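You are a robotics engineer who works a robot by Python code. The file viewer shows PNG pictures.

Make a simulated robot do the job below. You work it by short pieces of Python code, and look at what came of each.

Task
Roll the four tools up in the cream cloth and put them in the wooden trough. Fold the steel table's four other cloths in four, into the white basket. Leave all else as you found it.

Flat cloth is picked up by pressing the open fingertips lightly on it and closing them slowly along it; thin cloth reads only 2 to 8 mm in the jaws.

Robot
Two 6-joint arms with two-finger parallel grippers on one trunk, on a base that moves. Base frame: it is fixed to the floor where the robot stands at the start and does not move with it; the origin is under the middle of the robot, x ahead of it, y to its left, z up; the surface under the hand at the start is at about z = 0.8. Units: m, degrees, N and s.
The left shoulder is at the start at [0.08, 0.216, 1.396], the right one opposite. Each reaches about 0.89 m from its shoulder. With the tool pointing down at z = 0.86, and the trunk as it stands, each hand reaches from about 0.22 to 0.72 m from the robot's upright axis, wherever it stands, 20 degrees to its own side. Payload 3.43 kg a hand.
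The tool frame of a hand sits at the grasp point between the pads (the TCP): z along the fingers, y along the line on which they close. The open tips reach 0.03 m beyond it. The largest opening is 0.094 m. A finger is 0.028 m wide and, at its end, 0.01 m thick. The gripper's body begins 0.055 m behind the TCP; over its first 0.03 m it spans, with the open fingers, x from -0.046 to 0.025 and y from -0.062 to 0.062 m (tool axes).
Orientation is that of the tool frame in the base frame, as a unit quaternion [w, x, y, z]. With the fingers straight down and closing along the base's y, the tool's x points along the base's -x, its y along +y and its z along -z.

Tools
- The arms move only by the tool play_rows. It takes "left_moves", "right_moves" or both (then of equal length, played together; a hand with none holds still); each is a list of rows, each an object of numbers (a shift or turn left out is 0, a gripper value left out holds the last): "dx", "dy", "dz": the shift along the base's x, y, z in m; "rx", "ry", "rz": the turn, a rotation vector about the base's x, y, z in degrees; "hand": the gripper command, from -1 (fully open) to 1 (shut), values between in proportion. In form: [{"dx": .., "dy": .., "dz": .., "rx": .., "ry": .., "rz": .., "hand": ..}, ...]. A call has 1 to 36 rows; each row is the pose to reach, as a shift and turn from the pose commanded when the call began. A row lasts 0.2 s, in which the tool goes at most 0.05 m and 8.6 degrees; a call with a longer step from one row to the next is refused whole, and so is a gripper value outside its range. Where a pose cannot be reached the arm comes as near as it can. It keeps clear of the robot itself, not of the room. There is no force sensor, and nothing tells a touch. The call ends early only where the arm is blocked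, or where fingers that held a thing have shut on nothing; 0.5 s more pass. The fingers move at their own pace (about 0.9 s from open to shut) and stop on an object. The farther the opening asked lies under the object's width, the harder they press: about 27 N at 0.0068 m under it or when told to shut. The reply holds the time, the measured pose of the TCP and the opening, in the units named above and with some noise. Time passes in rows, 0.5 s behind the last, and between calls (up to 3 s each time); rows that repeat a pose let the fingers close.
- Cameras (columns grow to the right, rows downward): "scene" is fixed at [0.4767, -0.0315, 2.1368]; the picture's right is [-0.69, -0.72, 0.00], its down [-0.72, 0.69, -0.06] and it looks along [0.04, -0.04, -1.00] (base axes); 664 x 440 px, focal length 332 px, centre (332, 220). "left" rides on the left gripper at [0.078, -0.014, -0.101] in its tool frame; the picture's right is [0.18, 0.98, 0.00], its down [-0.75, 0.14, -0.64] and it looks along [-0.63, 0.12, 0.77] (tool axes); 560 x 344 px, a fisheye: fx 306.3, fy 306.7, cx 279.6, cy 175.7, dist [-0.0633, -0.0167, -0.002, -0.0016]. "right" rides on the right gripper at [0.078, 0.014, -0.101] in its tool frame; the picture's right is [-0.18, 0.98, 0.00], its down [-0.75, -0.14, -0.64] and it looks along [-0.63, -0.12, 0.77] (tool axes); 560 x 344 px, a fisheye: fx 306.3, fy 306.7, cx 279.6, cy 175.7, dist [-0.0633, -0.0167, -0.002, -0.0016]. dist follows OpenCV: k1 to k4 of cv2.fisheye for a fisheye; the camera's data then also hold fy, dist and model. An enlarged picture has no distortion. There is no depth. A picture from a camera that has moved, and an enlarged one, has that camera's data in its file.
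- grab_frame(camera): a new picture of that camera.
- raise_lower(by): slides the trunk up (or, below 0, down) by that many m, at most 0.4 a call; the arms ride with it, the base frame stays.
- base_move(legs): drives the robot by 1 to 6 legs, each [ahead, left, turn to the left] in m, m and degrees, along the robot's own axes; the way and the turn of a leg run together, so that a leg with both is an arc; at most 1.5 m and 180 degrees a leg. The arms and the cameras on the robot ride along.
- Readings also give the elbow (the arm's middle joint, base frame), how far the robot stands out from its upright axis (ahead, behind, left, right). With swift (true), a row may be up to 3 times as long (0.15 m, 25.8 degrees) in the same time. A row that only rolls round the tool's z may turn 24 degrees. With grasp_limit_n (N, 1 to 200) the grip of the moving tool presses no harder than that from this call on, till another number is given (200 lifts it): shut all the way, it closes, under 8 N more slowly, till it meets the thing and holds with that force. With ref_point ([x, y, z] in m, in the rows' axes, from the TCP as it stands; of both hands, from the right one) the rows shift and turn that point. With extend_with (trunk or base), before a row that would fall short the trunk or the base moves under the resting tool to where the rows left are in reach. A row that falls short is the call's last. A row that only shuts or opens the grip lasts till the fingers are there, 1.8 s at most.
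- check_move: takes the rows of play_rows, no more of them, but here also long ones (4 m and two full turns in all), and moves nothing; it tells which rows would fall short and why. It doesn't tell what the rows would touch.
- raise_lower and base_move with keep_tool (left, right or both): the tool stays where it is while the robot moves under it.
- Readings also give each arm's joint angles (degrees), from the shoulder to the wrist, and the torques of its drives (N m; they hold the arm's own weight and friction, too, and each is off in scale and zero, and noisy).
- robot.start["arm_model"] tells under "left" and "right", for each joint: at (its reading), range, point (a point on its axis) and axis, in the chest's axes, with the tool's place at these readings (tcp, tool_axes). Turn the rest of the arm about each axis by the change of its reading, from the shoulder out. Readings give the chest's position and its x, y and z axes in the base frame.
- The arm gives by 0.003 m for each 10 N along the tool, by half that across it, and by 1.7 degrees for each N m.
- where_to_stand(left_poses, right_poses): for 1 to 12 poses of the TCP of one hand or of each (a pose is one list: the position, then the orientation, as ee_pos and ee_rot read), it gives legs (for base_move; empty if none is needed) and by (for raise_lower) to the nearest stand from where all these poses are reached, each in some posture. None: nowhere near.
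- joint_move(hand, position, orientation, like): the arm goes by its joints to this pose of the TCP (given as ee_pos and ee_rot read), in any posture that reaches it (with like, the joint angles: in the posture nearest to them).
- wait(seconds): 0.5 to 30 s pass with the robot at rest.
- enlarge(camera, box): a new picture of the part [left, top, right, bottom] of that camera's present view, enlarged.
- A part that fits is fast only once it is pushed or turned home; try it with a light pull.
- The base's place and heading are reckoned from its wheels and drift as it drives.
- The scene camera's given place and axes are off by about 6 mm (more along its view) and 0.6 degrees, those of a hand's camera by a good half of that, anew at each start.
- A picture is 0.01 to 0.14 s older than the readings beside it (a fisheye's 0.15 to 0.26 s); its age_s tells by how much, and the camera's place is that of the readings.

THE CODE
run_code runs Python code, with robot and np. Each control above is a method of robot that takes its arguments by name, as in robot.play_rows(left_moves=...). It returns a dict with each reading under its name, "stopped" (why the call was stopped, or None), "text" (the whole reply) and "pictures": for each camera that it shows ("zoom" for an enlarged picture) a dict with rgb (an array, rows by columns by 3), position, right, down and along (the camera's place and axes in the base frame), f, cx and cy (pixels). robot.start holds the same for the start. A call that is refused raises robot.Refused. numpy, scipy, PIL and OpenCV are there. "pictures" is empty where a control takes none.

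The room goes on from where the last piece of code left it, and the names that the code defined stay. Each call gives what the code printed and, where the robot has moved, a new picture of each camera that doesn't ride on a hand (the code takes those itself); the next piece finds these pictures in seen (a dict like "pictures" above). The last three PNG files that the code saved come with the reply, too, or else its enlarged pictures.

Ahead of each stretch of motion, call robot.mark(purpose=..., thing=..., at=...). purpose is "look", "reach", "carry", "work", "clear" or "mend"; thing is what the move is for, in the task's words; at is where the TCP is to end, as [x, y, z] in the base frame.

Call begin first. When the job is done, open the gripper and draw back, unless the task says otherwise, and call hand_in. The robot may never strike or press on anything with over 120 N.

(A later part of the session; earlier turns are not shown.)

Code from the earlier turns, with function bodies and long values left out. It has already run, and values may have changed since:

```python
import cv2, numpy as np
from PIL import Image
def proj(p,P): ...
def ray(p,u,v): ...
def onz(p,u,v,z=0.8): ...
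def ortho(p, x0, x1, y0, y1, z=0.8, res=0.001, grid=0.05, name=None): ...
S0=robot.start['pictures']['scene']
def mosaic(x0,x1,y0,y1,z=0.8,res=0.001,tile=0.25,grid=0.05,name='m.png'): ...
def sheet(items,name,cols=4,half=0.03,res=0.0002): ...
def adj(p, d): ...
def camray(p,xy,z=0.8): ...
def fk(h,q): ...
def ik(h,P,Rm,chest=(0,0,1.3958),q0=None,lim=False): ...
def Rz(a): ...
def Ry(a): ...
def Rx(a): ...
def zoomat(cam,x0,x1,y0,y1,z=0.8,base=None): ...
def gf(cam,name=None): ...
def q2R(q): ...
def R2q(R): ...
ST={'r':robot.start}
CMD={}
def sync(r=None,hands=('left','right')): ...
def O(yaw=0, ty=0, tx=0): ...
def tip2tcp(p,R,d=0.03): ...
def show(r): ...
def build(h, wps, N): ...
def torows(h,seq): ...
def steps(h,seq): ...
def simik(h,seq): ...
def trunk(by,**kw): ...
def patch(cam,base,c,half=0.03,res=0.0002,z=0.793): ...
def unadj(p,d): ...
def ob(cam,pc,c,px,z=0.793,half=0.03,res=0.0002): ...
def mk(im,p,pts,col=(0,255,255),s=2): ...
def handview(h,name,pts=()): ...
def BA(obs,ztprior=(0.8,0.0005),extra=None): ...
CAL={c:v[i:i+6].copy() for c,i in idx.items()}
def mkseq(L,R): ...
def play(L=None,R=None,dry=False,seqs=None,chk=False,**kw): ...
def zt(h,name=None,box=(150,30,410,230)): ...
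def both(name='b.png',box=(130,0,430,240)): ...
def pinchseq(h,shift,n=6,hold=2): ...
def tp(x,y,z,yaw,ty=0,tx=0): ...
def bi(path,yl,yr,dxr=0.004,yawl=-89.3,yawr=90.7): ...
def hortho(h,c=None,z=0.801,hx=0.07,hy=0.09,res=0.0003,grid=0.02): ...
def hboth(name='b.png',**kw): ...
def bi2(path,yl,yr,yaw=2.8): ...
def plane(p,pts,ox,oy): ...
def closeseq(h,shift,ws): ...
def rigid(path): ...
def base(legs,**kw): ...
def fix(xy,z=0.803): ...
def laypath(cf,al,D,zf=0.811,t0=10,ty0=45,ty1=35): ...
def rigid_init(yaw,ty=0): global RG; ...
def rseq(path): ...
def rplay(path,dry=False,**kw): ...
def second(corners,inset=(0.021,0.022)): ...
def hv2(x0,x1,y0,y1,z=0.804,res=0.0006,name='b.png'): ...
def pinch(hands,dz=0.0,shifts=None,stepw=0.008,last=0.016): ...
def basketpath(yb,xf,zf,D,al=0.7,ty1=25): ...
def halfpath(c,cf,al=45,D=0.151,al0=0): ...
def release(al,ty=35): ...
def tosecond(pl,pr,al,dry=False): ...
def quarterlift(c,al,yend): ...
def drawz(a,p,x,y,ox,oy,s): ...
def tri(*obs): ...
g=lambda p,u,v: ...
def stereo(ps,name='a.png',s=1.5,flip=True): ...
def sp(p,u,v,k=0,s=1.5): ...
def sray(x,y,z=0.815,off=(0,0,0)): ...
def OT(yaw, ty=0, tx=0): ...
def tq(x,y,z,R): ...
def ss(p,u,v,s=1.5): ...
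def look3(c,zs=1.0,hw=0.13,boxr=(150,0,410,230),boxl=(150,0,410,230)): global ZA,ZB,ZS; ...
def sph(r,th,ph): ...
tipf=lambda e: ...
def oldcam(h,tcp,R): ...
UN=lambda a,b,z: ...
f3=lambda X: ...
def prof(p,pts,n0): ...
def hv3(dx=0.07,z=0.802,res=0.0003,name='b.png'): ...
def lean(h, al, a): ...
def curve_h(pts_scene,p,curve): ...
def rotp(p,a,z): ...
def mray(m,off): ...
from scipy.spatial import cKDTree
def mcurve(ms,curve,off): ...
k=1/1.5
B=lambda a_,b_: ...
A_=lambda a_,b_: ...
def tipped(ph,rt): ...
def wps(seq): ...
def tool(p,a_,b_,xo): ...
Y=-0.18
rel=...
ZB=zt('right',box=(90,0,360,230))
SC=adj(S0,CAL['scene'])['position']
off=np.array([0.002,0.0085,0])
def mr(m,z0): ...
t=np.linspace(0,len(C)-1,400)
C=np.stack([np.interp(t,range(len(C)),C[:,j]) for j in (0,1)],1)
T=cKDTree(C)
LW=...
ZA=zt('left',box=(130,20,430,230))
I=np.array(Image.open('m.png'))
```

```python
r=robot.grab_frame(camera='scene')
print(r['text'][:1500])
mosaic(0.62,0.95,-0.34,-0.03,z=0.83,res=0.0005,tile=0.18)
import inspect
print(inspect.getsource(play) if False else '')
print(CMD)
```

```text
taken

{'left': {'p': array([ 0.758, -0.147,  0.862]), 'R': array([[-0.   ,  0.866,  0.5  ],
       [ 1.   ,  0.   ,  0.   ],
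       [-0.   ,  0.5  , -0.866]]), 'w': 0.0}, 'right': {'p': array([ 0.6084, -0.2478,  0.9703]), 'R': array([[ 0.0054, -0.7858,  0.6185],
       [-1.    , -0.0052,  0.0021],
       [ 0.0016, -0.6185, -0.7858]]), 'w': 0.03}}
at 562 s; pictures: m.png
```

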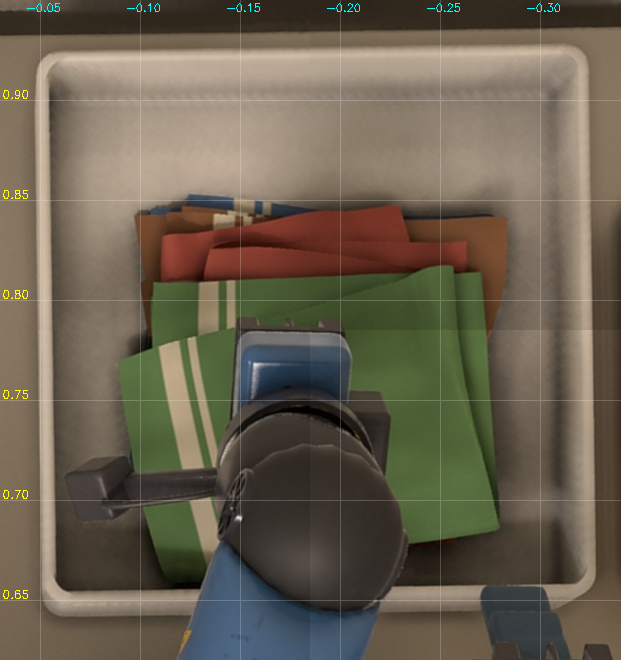

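```python
from PIL import Image
r=robot.grab_frame(camera='left')
p=r['pictures']['left']
Image.fromarray(p['rgb']).resize((1120,688),Image.LANCZOS).save('l.png')
r=robot.grab_frame(camera='right')
p=r['pictures']['right']
Image.fromarray(p['rgb']).resize((1120,688),Image.LANCZOS).save('r.png')
print(ST if len(str(ST))<2500 else str(ST)[:2500])
```

```text
{'r': {'stopped': None, 'text': "clock: 562.0\nleft_ee_pos: [0.7576, -0.1489, 0.8621]\nleft_ee_rot: [0.183, 0.682, 0.684, 0.186]\nleft_grip_width: 0.0\nleft_joint angles: [-18.6, 35.4, 0.0, 54.5, -10.3, -61.3, -69.6]\nleft_joint torques: [-0.72, 20.89, -0.24, 7.74, -0.25, 0.58, 0.0]\nleft_elbow: [0.351, -0.054, 1.077]\nright_ee_pos: [0.6082, -0.2501, 0.9702]\nright_ee_rot: [-0.232, 0.669, -0.667, 0.231]\nright_grip_width: 0.0283\nright_joint angles: [-23.7, 9.4, 0.0, 111.7, -14.8, -85.5, -69.2]\nright_joint torques: [1.2, 12.01, 0.54, 8.42, -0.2, 0.62, -0.08]\nright_elbow: [0.216, -0.372, 1.0]\nleft joints allow a turn about the tool's z of: [100.0, -240.0]\ntrunk travel left (down, up): [-0.683, 0.157]\nrobot x, y, heading: [0.0479, -0.1974, 0.5]\nstands out: [0.74, 0.36, 0.34, 0.34]\nchest position: [0.0465, -0.1976, 1.3509]\nchest axes: [[0.9999, 0.016, -0.0003], [-0.016, 0.9999, 0.0], [0.0003, 0.0, 1.0]]", 'clock': 562.0, 'left_ee_pos': [0.7576, -0.1489, 0.8621], 'left_ee_rot': [0.183, 0.682, 0.684, 0.186], 'left_grip_width': 0.0, 'left_joint angles': [-18.6, 35.4, 0.0, 54.5, -10.3, -61.3, -69.6], 'left_joint torques': [-0.72, 20.89, -0.24, 7.74, -0.25, 0.58, 0.0], 'left_elbow': [0.351, -0.054, 1.077], 'right_ee_pos': [0.6082, -0.2501, 0.9702], 'right_ee_rot': [-0.232, 0.669, -0.667, 0.231], 'right_grip_width': 0.0283, 'right_joint angles': [-23.7, 9.4, 0.0, 111.7, -14.8, -85.5, -69.2], 'right_joint torques': [1.2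, 12.01, 0.54, 8.42, -0.2, 0.62, -0.08], 'right_elbow': [0.216, -0.372, 1.0], "left joints allow a turn about the tool's z of": [100.0, -240.0], 'trunk travel left (down, up)': [-0.683, 0.157], 'robot x, y, heading': [0.0479, -0.1974, 0.5], 'stands out': [0.74, 0.36, 0.34, 0.34], 'chest position': [0.0465, -0.1976, 1.3509], 'chest axes': [[0.9999, 0.016, -0.0003], [-0.016, 0.9999, 0.0], [0.0003, 0.0, 1.0]], 'pictures': {}}}
at 562 s; pictures: l.png, r.png
```

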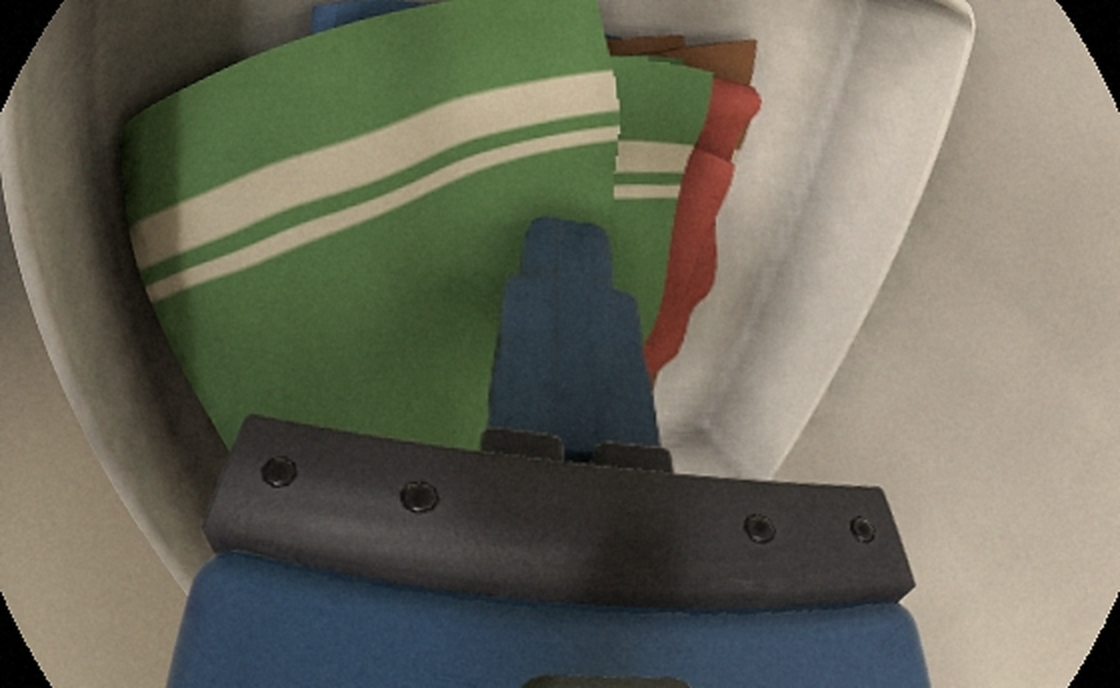

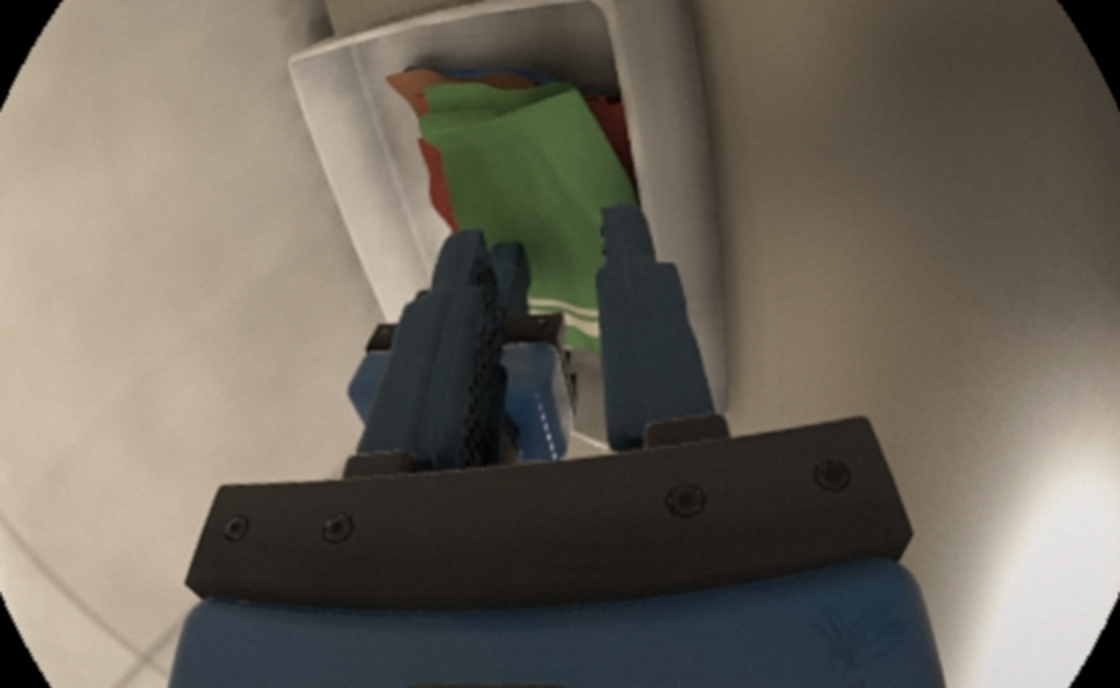

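```python
import inspect
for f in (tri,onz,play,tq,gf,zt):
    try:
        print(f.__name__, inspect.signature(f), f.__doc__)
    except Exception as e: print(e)
r=robot.grab_frame(camera='left'); pl=r['pictures']['left']
print({k:(v if k!='rgb' else v.shape) for k,v in pl.items()})
```

```text
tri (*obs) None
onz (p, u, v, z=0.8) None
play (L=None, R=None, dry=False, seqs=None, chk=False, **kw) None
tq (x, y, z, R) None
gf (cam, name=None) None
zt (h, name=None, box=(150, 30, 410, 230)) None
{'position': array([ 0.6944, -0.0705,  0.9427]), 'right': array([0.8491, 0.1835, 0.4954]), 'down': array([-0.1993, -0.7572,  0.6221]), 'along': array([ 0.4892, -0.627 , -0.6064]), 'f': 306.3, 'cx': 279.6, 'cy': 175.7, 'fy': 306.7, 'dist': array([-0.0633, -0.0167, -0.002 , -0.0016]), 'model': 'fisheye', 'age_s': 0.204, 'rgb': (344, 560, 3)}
at 562 s; pictures: none, as the robot has not moved
```

```python
import cv2
def rayf(p,u,v):
    K=np.array([[p['f'],0,p['cx']],[0,p['fy'],p['cy']],[0,0,1]])
    q=cv2.fisheye.undistortPoints(np.array([[[u,v]]],float),K,np.array(p['dist']).reshape(4,1))[0,0]
    d=q[0]*np.array(p['right'])+q[1]*np.array(p['down'])+np.array(p['along'])
    return np.array(p['position']),d/np.linalg.norm(d)
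S0=np.array([0.4767,-0.0315,2.1368])
def tri2(u,v,x,y,z=0.83):
    a,d=rayf(pl,u,v)
    b=S0+np.array([0.002,0.0085,0]); e=np.array([x,y,z])-S0; e/=np.linalg.norm(e)
    A=np.stack([d,-e],1); t=np.linalg.lstsq(A,b-a,rcond=None)[0]
    P=a+t[0]*d; Q=b+t[1]*e
    return P.round(4),Q.round(4),np.linalg.norm(P-Q).round(4)
def m2(px,py): return 0.95-py*0.0005, -0.03-px*0.0005
# top layer: outer edge of wide stripe at far edge; inner edge of thin stripe
print(tri2(613/2,71/2,*m2(158,345)))
print(tri2(619/2,138/2,*m2(196,337)))
# lower layer
print(tri2(693/2,146/2,*m2(199,281)))
print(tri2(680/2,198/2,*m2(235,280)))
print(tri2(713/2,73/2,*m2(153,283)))
# near end of stripes
print(tri2(130/2,226/2,*m2(188,550)))
```

```text
(array([ 0.7792, -0.0995,  0.8326]), array([ 0.7789, -0.1003,  0.8326]), np.float64(0.0009))
(array([ 0.7843, -0.1162,  0.8342]), array([ 0.7826, -0.1192,  0.834 ]), np.float64(0.0035))
(array([ 0.8118, -0.1189,  0.8323]), array([ 0.8109, -0.1208,  0.8323]), np.float64(0.0021))
(array([ 0.8135, -0.1357,  0.8317]), array([ 0.8116, -0.1389,  0.8315]), np.float64(0.0037))
(array([ 0.8098, -0.0966,  0.8338]), array([ 0.8095, -0.0978,  0.8338]), np.float64(0.0012))
(array([ 0.6763, -0.1159,  0.8486]), array([ 0.6742, -0.1142,  0.8482]), np.float64(0.0027))
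at 562 s; pictures: none, as the robot has not moved
```

```python
R=O(-90,30)
robot.mark(purpose='mend',thing='green cloth',at=[float(v) for v in tq(0.749,-0.124,0.8295,R)[0]])
LW=[(1,*tq(0.768,-0.143,0.850,R),0.0),(3,*tq(0.749,-0.124,0.850,R),0.0),(6,*tq(0.749,-0.124,0.8295,R),0.0)]
play(LW,None)
r=ST['r']; print(r['left_ee_pos'],CMD['left']['p'],r['left_joint torques'])
r=robot.grab_frame(camera='left'); p=r['pictures']['left']
Image.fromarray(p['rgb']).resize((1120,688),Image.LANCZOS).save('l.png')
mosaic(0.62,0.95,-0.34,-0.03,z=0.83,res=0.0005,tile=0.18)
```

```text
left [ 0.7342 -0.1261  0.8559] err mm [ 0.2 -2.1  0.4] deg [ 0.2 -0.3  0.1] w 0.0 q [-17.0, 29.3, 0.0, 63.8, -9.2, -64.1, -72.0] tq [-0.36, 17.74, -0.22, 7.52, -0.28, 0.55, -0.03]
right [ 0.6081 -0.25    0.9704] err mm [-0.3 -2.2  0.1] deg [ 0.1 -0.  -0.1] w 0.0283 q [-23.7, 9.4, 0.0, 111.7, -14.8, -85.5, -69.2] tq [1.12, 11.59, 0.78, 8.19, -0.26, 0.52, -0.03]
stopped None t 563.5 chest [0.0463, -0.1975, 1.3509] base [0.0479, -0.1974, 0.5]
[0.7342, -0.1261, 0.8559] [ 0.734  -0.124   0.8555] [-0.36, 17.74, -0.22, 7.52, -0.28, 0.55, -0.03]
Traceback (most recent call last):
  File "code233", line 9, in <module>
    mosaic(0.62,0.95,-0.34,-0.03,z=0.83,res=0.0005,tile=0.18)
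    ~~~~~~^^^^^^^^^^^^^^^^^^^^^^^^^^^^^^^^^^^^^^^^^^^^^^^^^^^
  File "code3", line 17, in mosaic
    p=zoomat('scene',xs[r1-1]-.005,xs[r0]+.005,ys[c1-1]-.005,ys[c0]+.005,z)
  File "code7", line 34, in zoomat
    b=base if base is not None else adj(S0,CAL['scene'])
                                    ~~~^^^^^^^^^^^^^^^^^
  File "code6", line 5, in adj
    A=np.stack([p['right'],p['down'],p['along']],1)
                ~^^^^^^^^^
IndexError: only integers, slices (`:`), ellipsis (`...`), numpy.newaxis (`None`) and integer or boolean arrays are valid indices
at 564 s; pictures: scene, l.png
```

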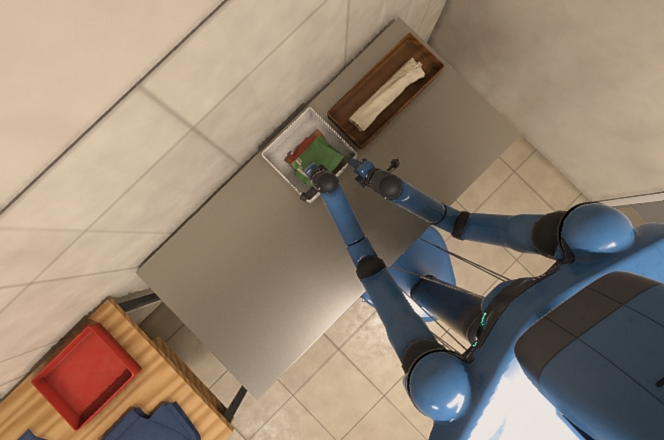

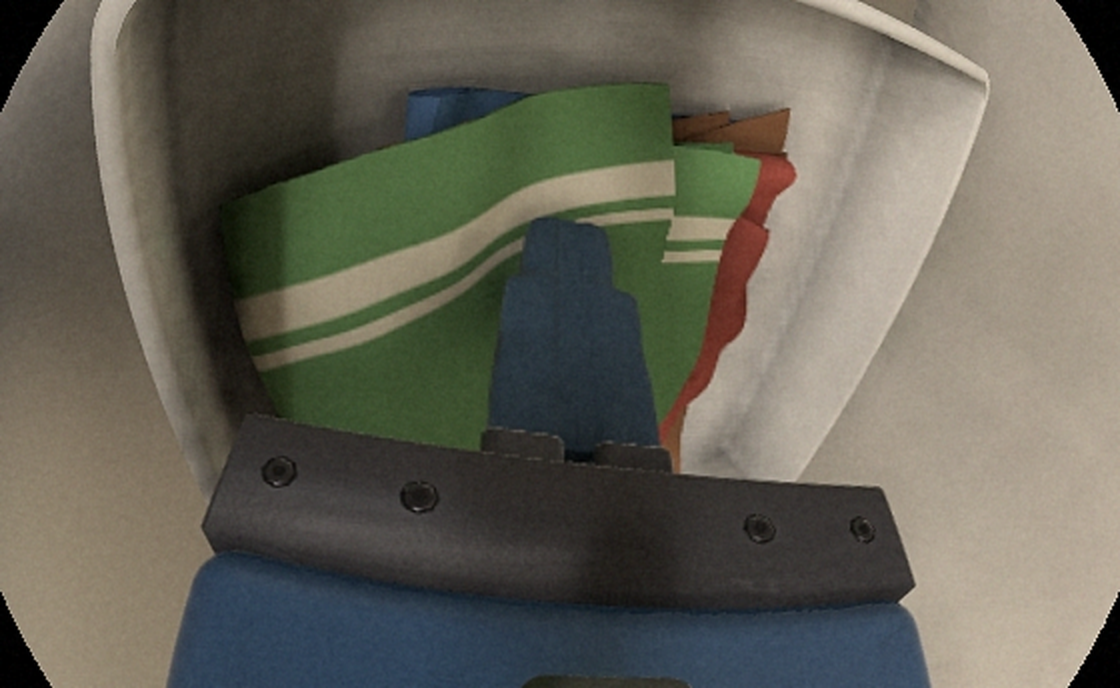

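```python
SC0=np.array([0.4767,-0.0315,2.1368])
S0=robot.start['pictures']['scene']
def tri2(u,v,x,y,z=0.83):
    a,d=rayf(pl,u,v)
    b=SC0+np.array([0.002,0.0085,0]); e=np.array([x,y,z])-SC0; e/=np.linalg.norm(e)
    A=np.stack([d,-e],1); t=np.linalg.lstsq(A,b-a,rcond=None)[0]
    P=a+t[0]*d; Q=b+t[1]*e
    return P.round(4),Q.round(4),np.linalg.norm(P-Q).round(4)
mosaic(0.62,0.95,-0.34,-0.03,z=0.83,res=0.0005,tile=0.18)
```

```text
at 564 s; pictures: m.png
```

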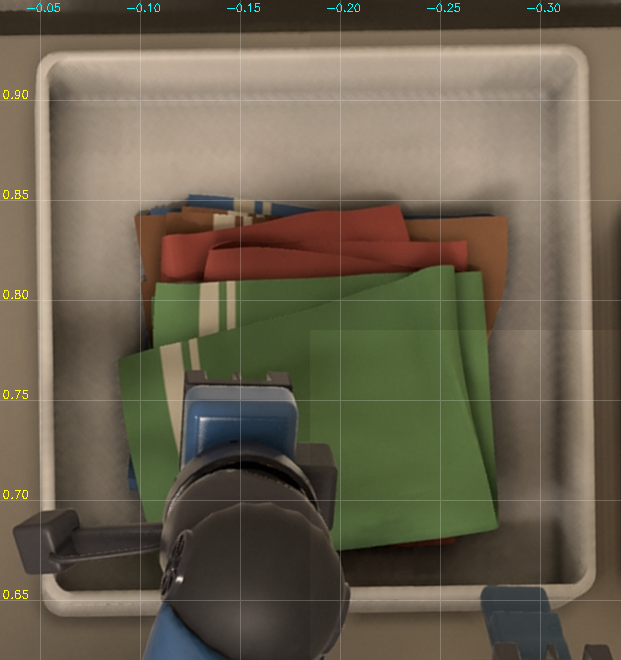

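```python
robot.mark(purpose='work',thing='green cloth',at=[float(v) for v in tq(0.779,-0.132,0.8295,R)[0]])
LW=[(6,*tq(0.779,-0.132,0.8295,R),0.0)]
play(LW,None)
r=robot.grab_frame(camera='left'); p=r['pictures']['left']
Image.fromarray(p['rgb']).resize((1120,688),Image.LANCZOS).save('l.png')
mosaic(0.62,0.95,-0.34,-0.03,z=0.83,res=0.0005,tile=0.18)
```

```text
left [ 0.7646 -0.1338  0.856 ] err mm [ 0.6 -1.8  0.5] deg [ 0.2 -0.3  0.1] w 0.0 q [-16.9, 36.1, 0.0, 52.1, -9.6, -59.3, -71.2] tq [-0.35, 20.16, -0.25, 7.38, -0.14, 0.49, -0.05]
right [ 0.6083 -0.2502  0.9702] err mm [-0.1 -2.4 -0.1] deg [ 0.1 -0.  -0.1] w 0.0283 q [-23.7, 9.4, 0.0, 111.7, -14.8, -85.5, -69.2] tq [1.39, 11.37, 0.93, 8.4, -0.33, 0.64, -0.05]
stopped None t 565.1 chest [0.0466, -0.1976, 1.3509] base [0.0479, -0.1974, 0.5]
at 565 s; pictures: scene, l.png, m.png
```

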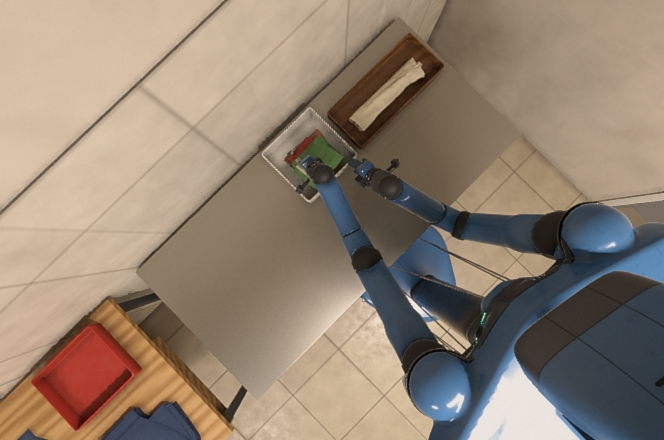

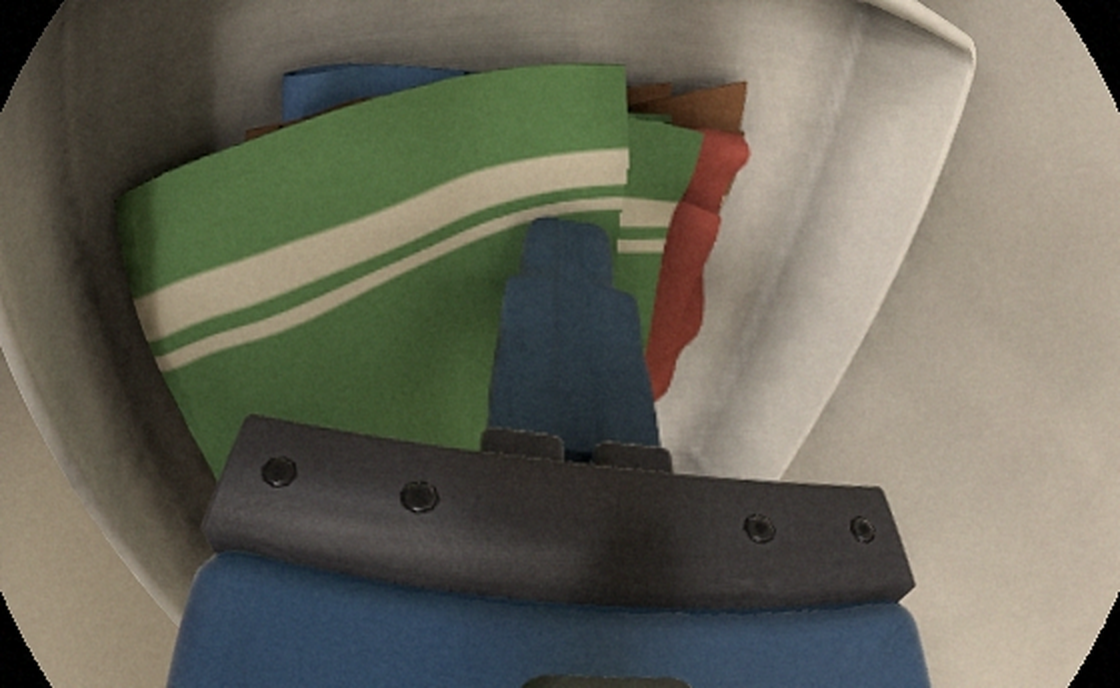

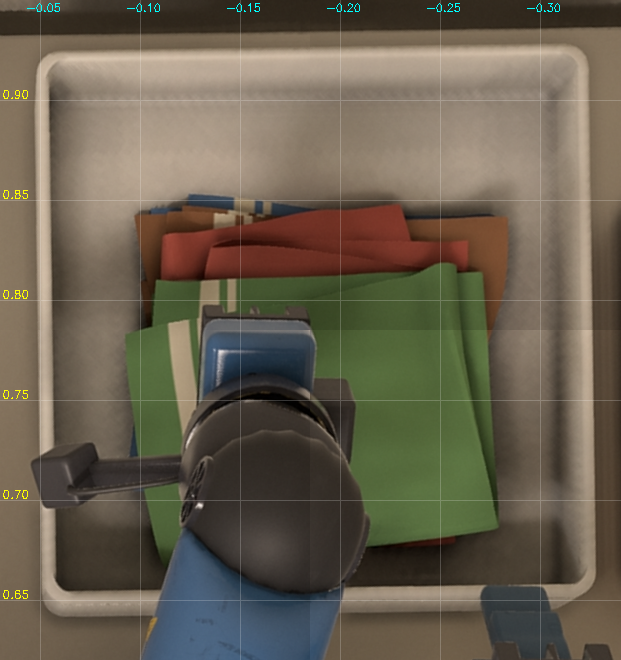

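```python
robot.mark(purpose='work',thing='green cloth',at=[float(v) for v in tq(0.798,-0.138,0.827,R)[0]])
LW=[(1,*tq(0.779,-0.132,0.827,R),0.0),(6,*tq(0.798,-0.138,0.827,R),0.0)]
play(LW,None)
r=robot.grab_frame(camera='left'); p=r['pictures']['left']
Image.fromarray(p['rgb']).resize((1120,688),Image.LANCZOS).save('l.png')
mosaic(0.62,0.95,-0.34,-0.03,z=0.83,res=0.0005,tile=0.18)
```

```text
left [ 0.7832 -0.1396  0.8532] err mm [ 0.2 -1.6  0.2] deg [ 0.2 -0.3  0.1] w 0.0 q [-16.9, 41.7, 0.0, 41.5, -10.2, -54.4, -70.1] tq [-0.29, 21.5, -0.24, 7.37, -0.17, 0.58, -0.01]
right [ 0.6081 -0.2501  0.9703] err mm [-0.3 -2.3  0. ] deg [ 0.1 -0.  -0.1] w 0.0283 q [-23.7, 9.4, 0.0, 111.7, -14.8, -85.5, -69.2] tq [1.11, 11.5, 1.18, 8.1, -0.26, 0.64, -0.03]
stopped None t 566.8 chest [0.0463, -0.1976, 1.3509] base [0.0479, -0.1974, 0.5]
at 567 s; pictures: scene, l.png, m.png
```

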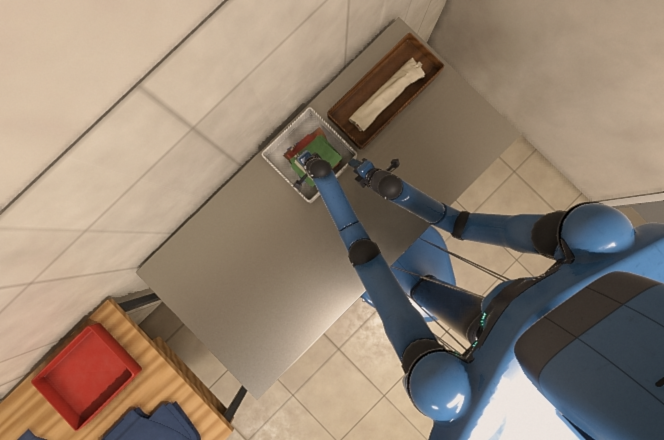

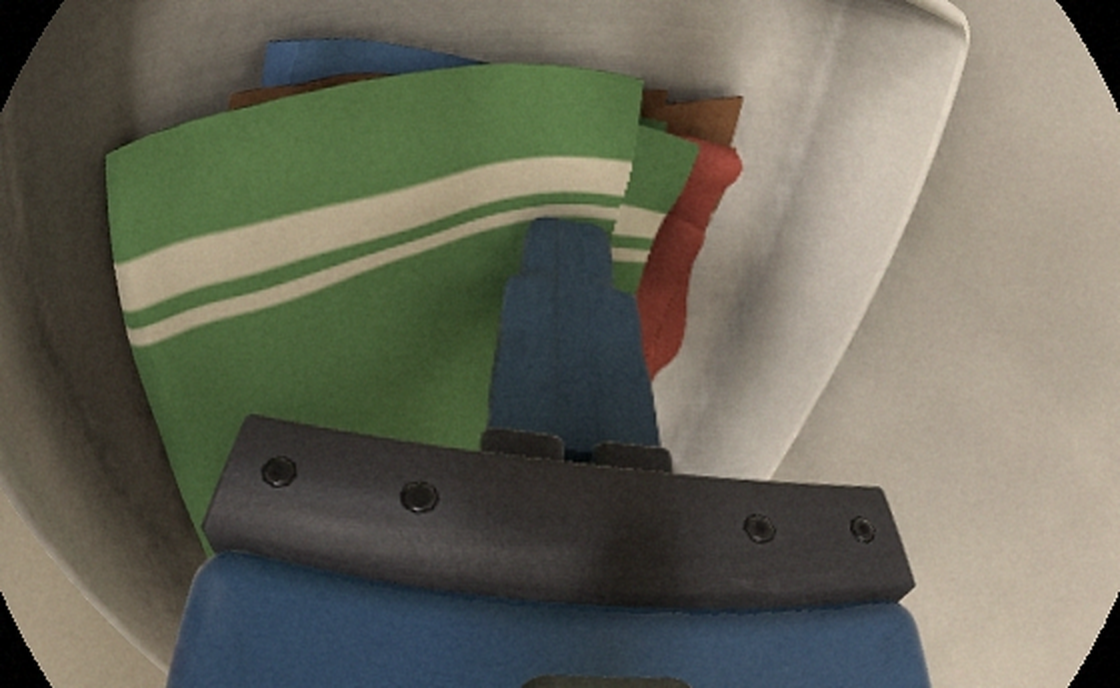

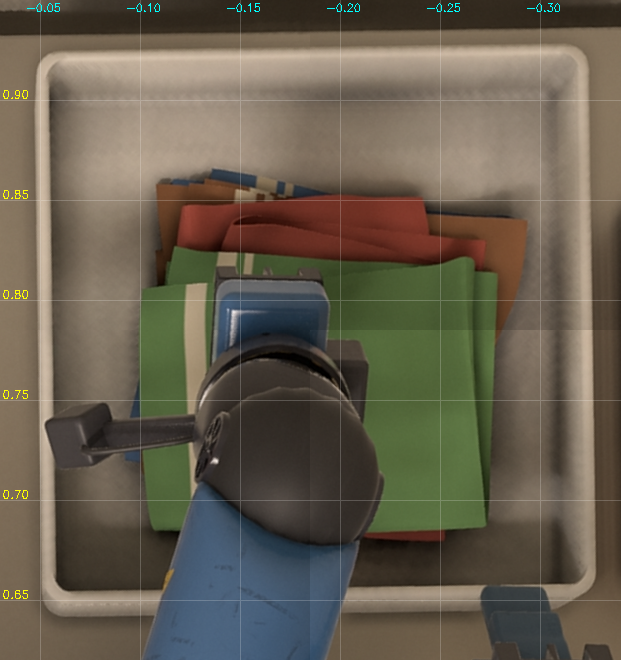

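```python
robot.mark(purpose='clear',thing='white basket',at=[0.53,-0.04,1.0])
Rr=CMD['right']['R']; pr=CMD['right']['p'].copy()
LW=[(2,*tq(0.798,-0.138,0.865,R),0.0),(4,*tq(0.775,-0.13,0.92,R),0.03),(11,np.array([0.53,-0.04,1.0]),R,0.094)]
RW=[(2,pr+np.array([-0.005,-0.003,0.003]),Rr,0.04),(11,np.array([0.53,-0.33,1.0]),Rr,0.094)]
play(LW,RW,dry=True,chk=True)
```

```text
left n 12 step 0.048 0.0 ikerr 0.00 qmin [ -17.    2.    0.   45.   -9. -103.  -82.] qmax [-12.  41.   0. 130.  -6. -57. -71.]
right n 12 step 0.017 0.0 ikerr 0.00 qmin [-24.  -3.   0. 112. -15. -93. -78.] qmax [-16.   9.   0. 133. -10. -86. -69.]
every row is in reach
at 567 s; pictures: scene
```

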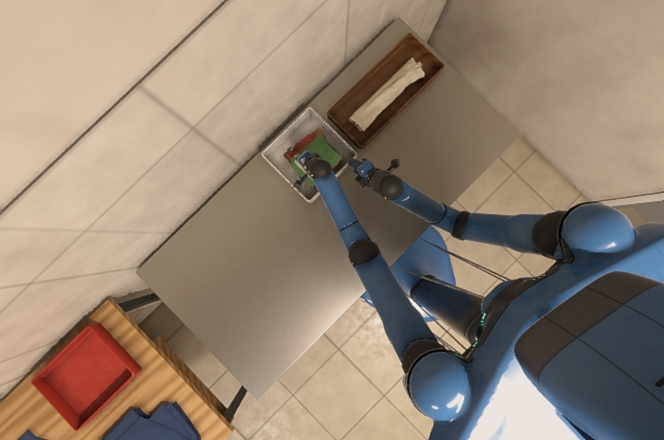

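```python
robot.mark(purpose='clear',thing='white basket',at=[0.545,-0.04,0.985])
LW=[(2,*tq(0.798,-0.138,0.865,R),0.0),(4,*tq(0.775,-0.13,0.92,R),0.03),(11,np.array([0.545,-0.04,0.985]),R,0.094)]
RW=[(2,pr+np.array([-0.005,-0.003,0.002]),Rr,0.04),(11,np.array([0.535,-0.33,0.985]),Rr,0.094)]
play(LW,RW)
mosaic(0.62,0.95,-0.34,-0.03,z=0.83,res=0.0005,tile=0.18)
mosaic(0.55,1.0,-0.95,-0.3,z=0.82,res=0.0008,tile=0.25,name='t.png')
a=robot.start['pictures']['scene']['rgb']; b=robot.grab_frame(camera='scene')['pictures']['scene']['rgb']
Image.fromarray(np.concatenate([a,b],1)).save('ab.png')
```

```text
left [ 0.5454 -0.0419  0.9852] err mm [ 0.4 -1.9  0.2] deg [ 0.2  0.  -0.3] w 0.0938 q [-11.8, 3.1, 0.0, 126.1, -5.7, -99.6, -81.8] tq [-1.01, 10.14, -0.12, 6.5, -0.18, 0.48, 0.03]
right [ 0.5351 -0.333   0.9847] err mm [ 0.1 -3.  -0.3] deg [0.2 0.2 0.2] w 0.094 q [-14.6, -3.9, 0.0, 130.4, -9.1, -89.4, -77.9] tq [0.57, 7.98, 0.98, 7.94, -0.29, 0.61, -0.06]
stopped None t 569.7 chest [0.0464, -0.1976, 1.3509] base [0.0479, -0.1974, 0.5]
at 570 s; pictures: scene, m.png, t.png, ab.png
```

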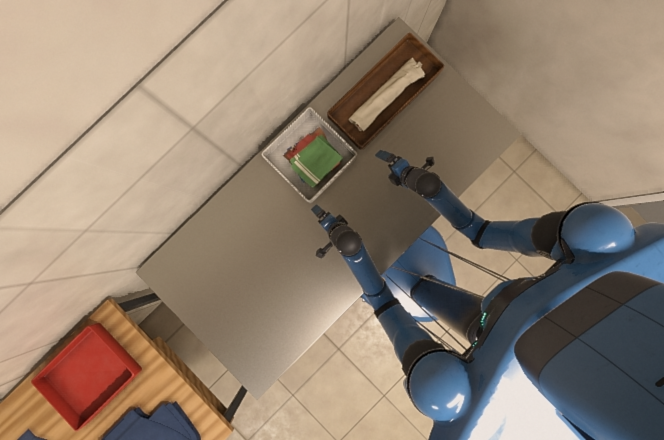

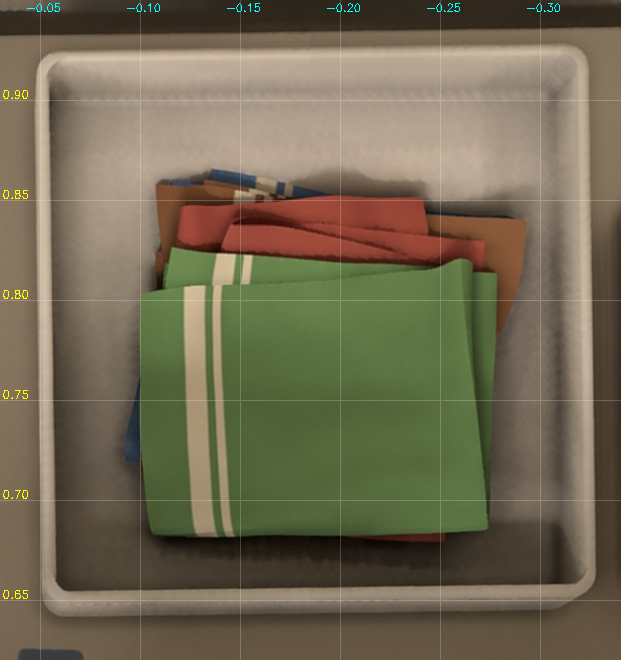

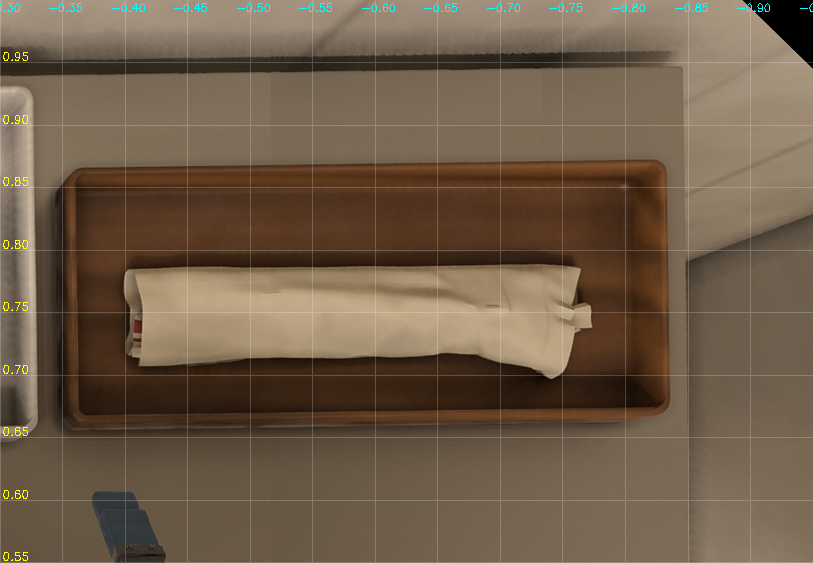

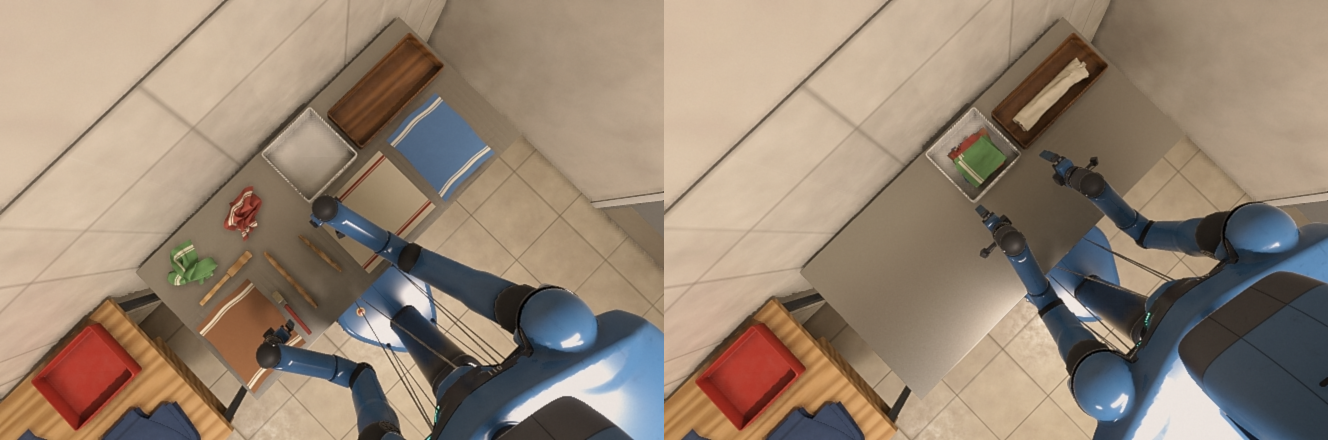

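Request:
hand_in()

```text
Handed in.
```

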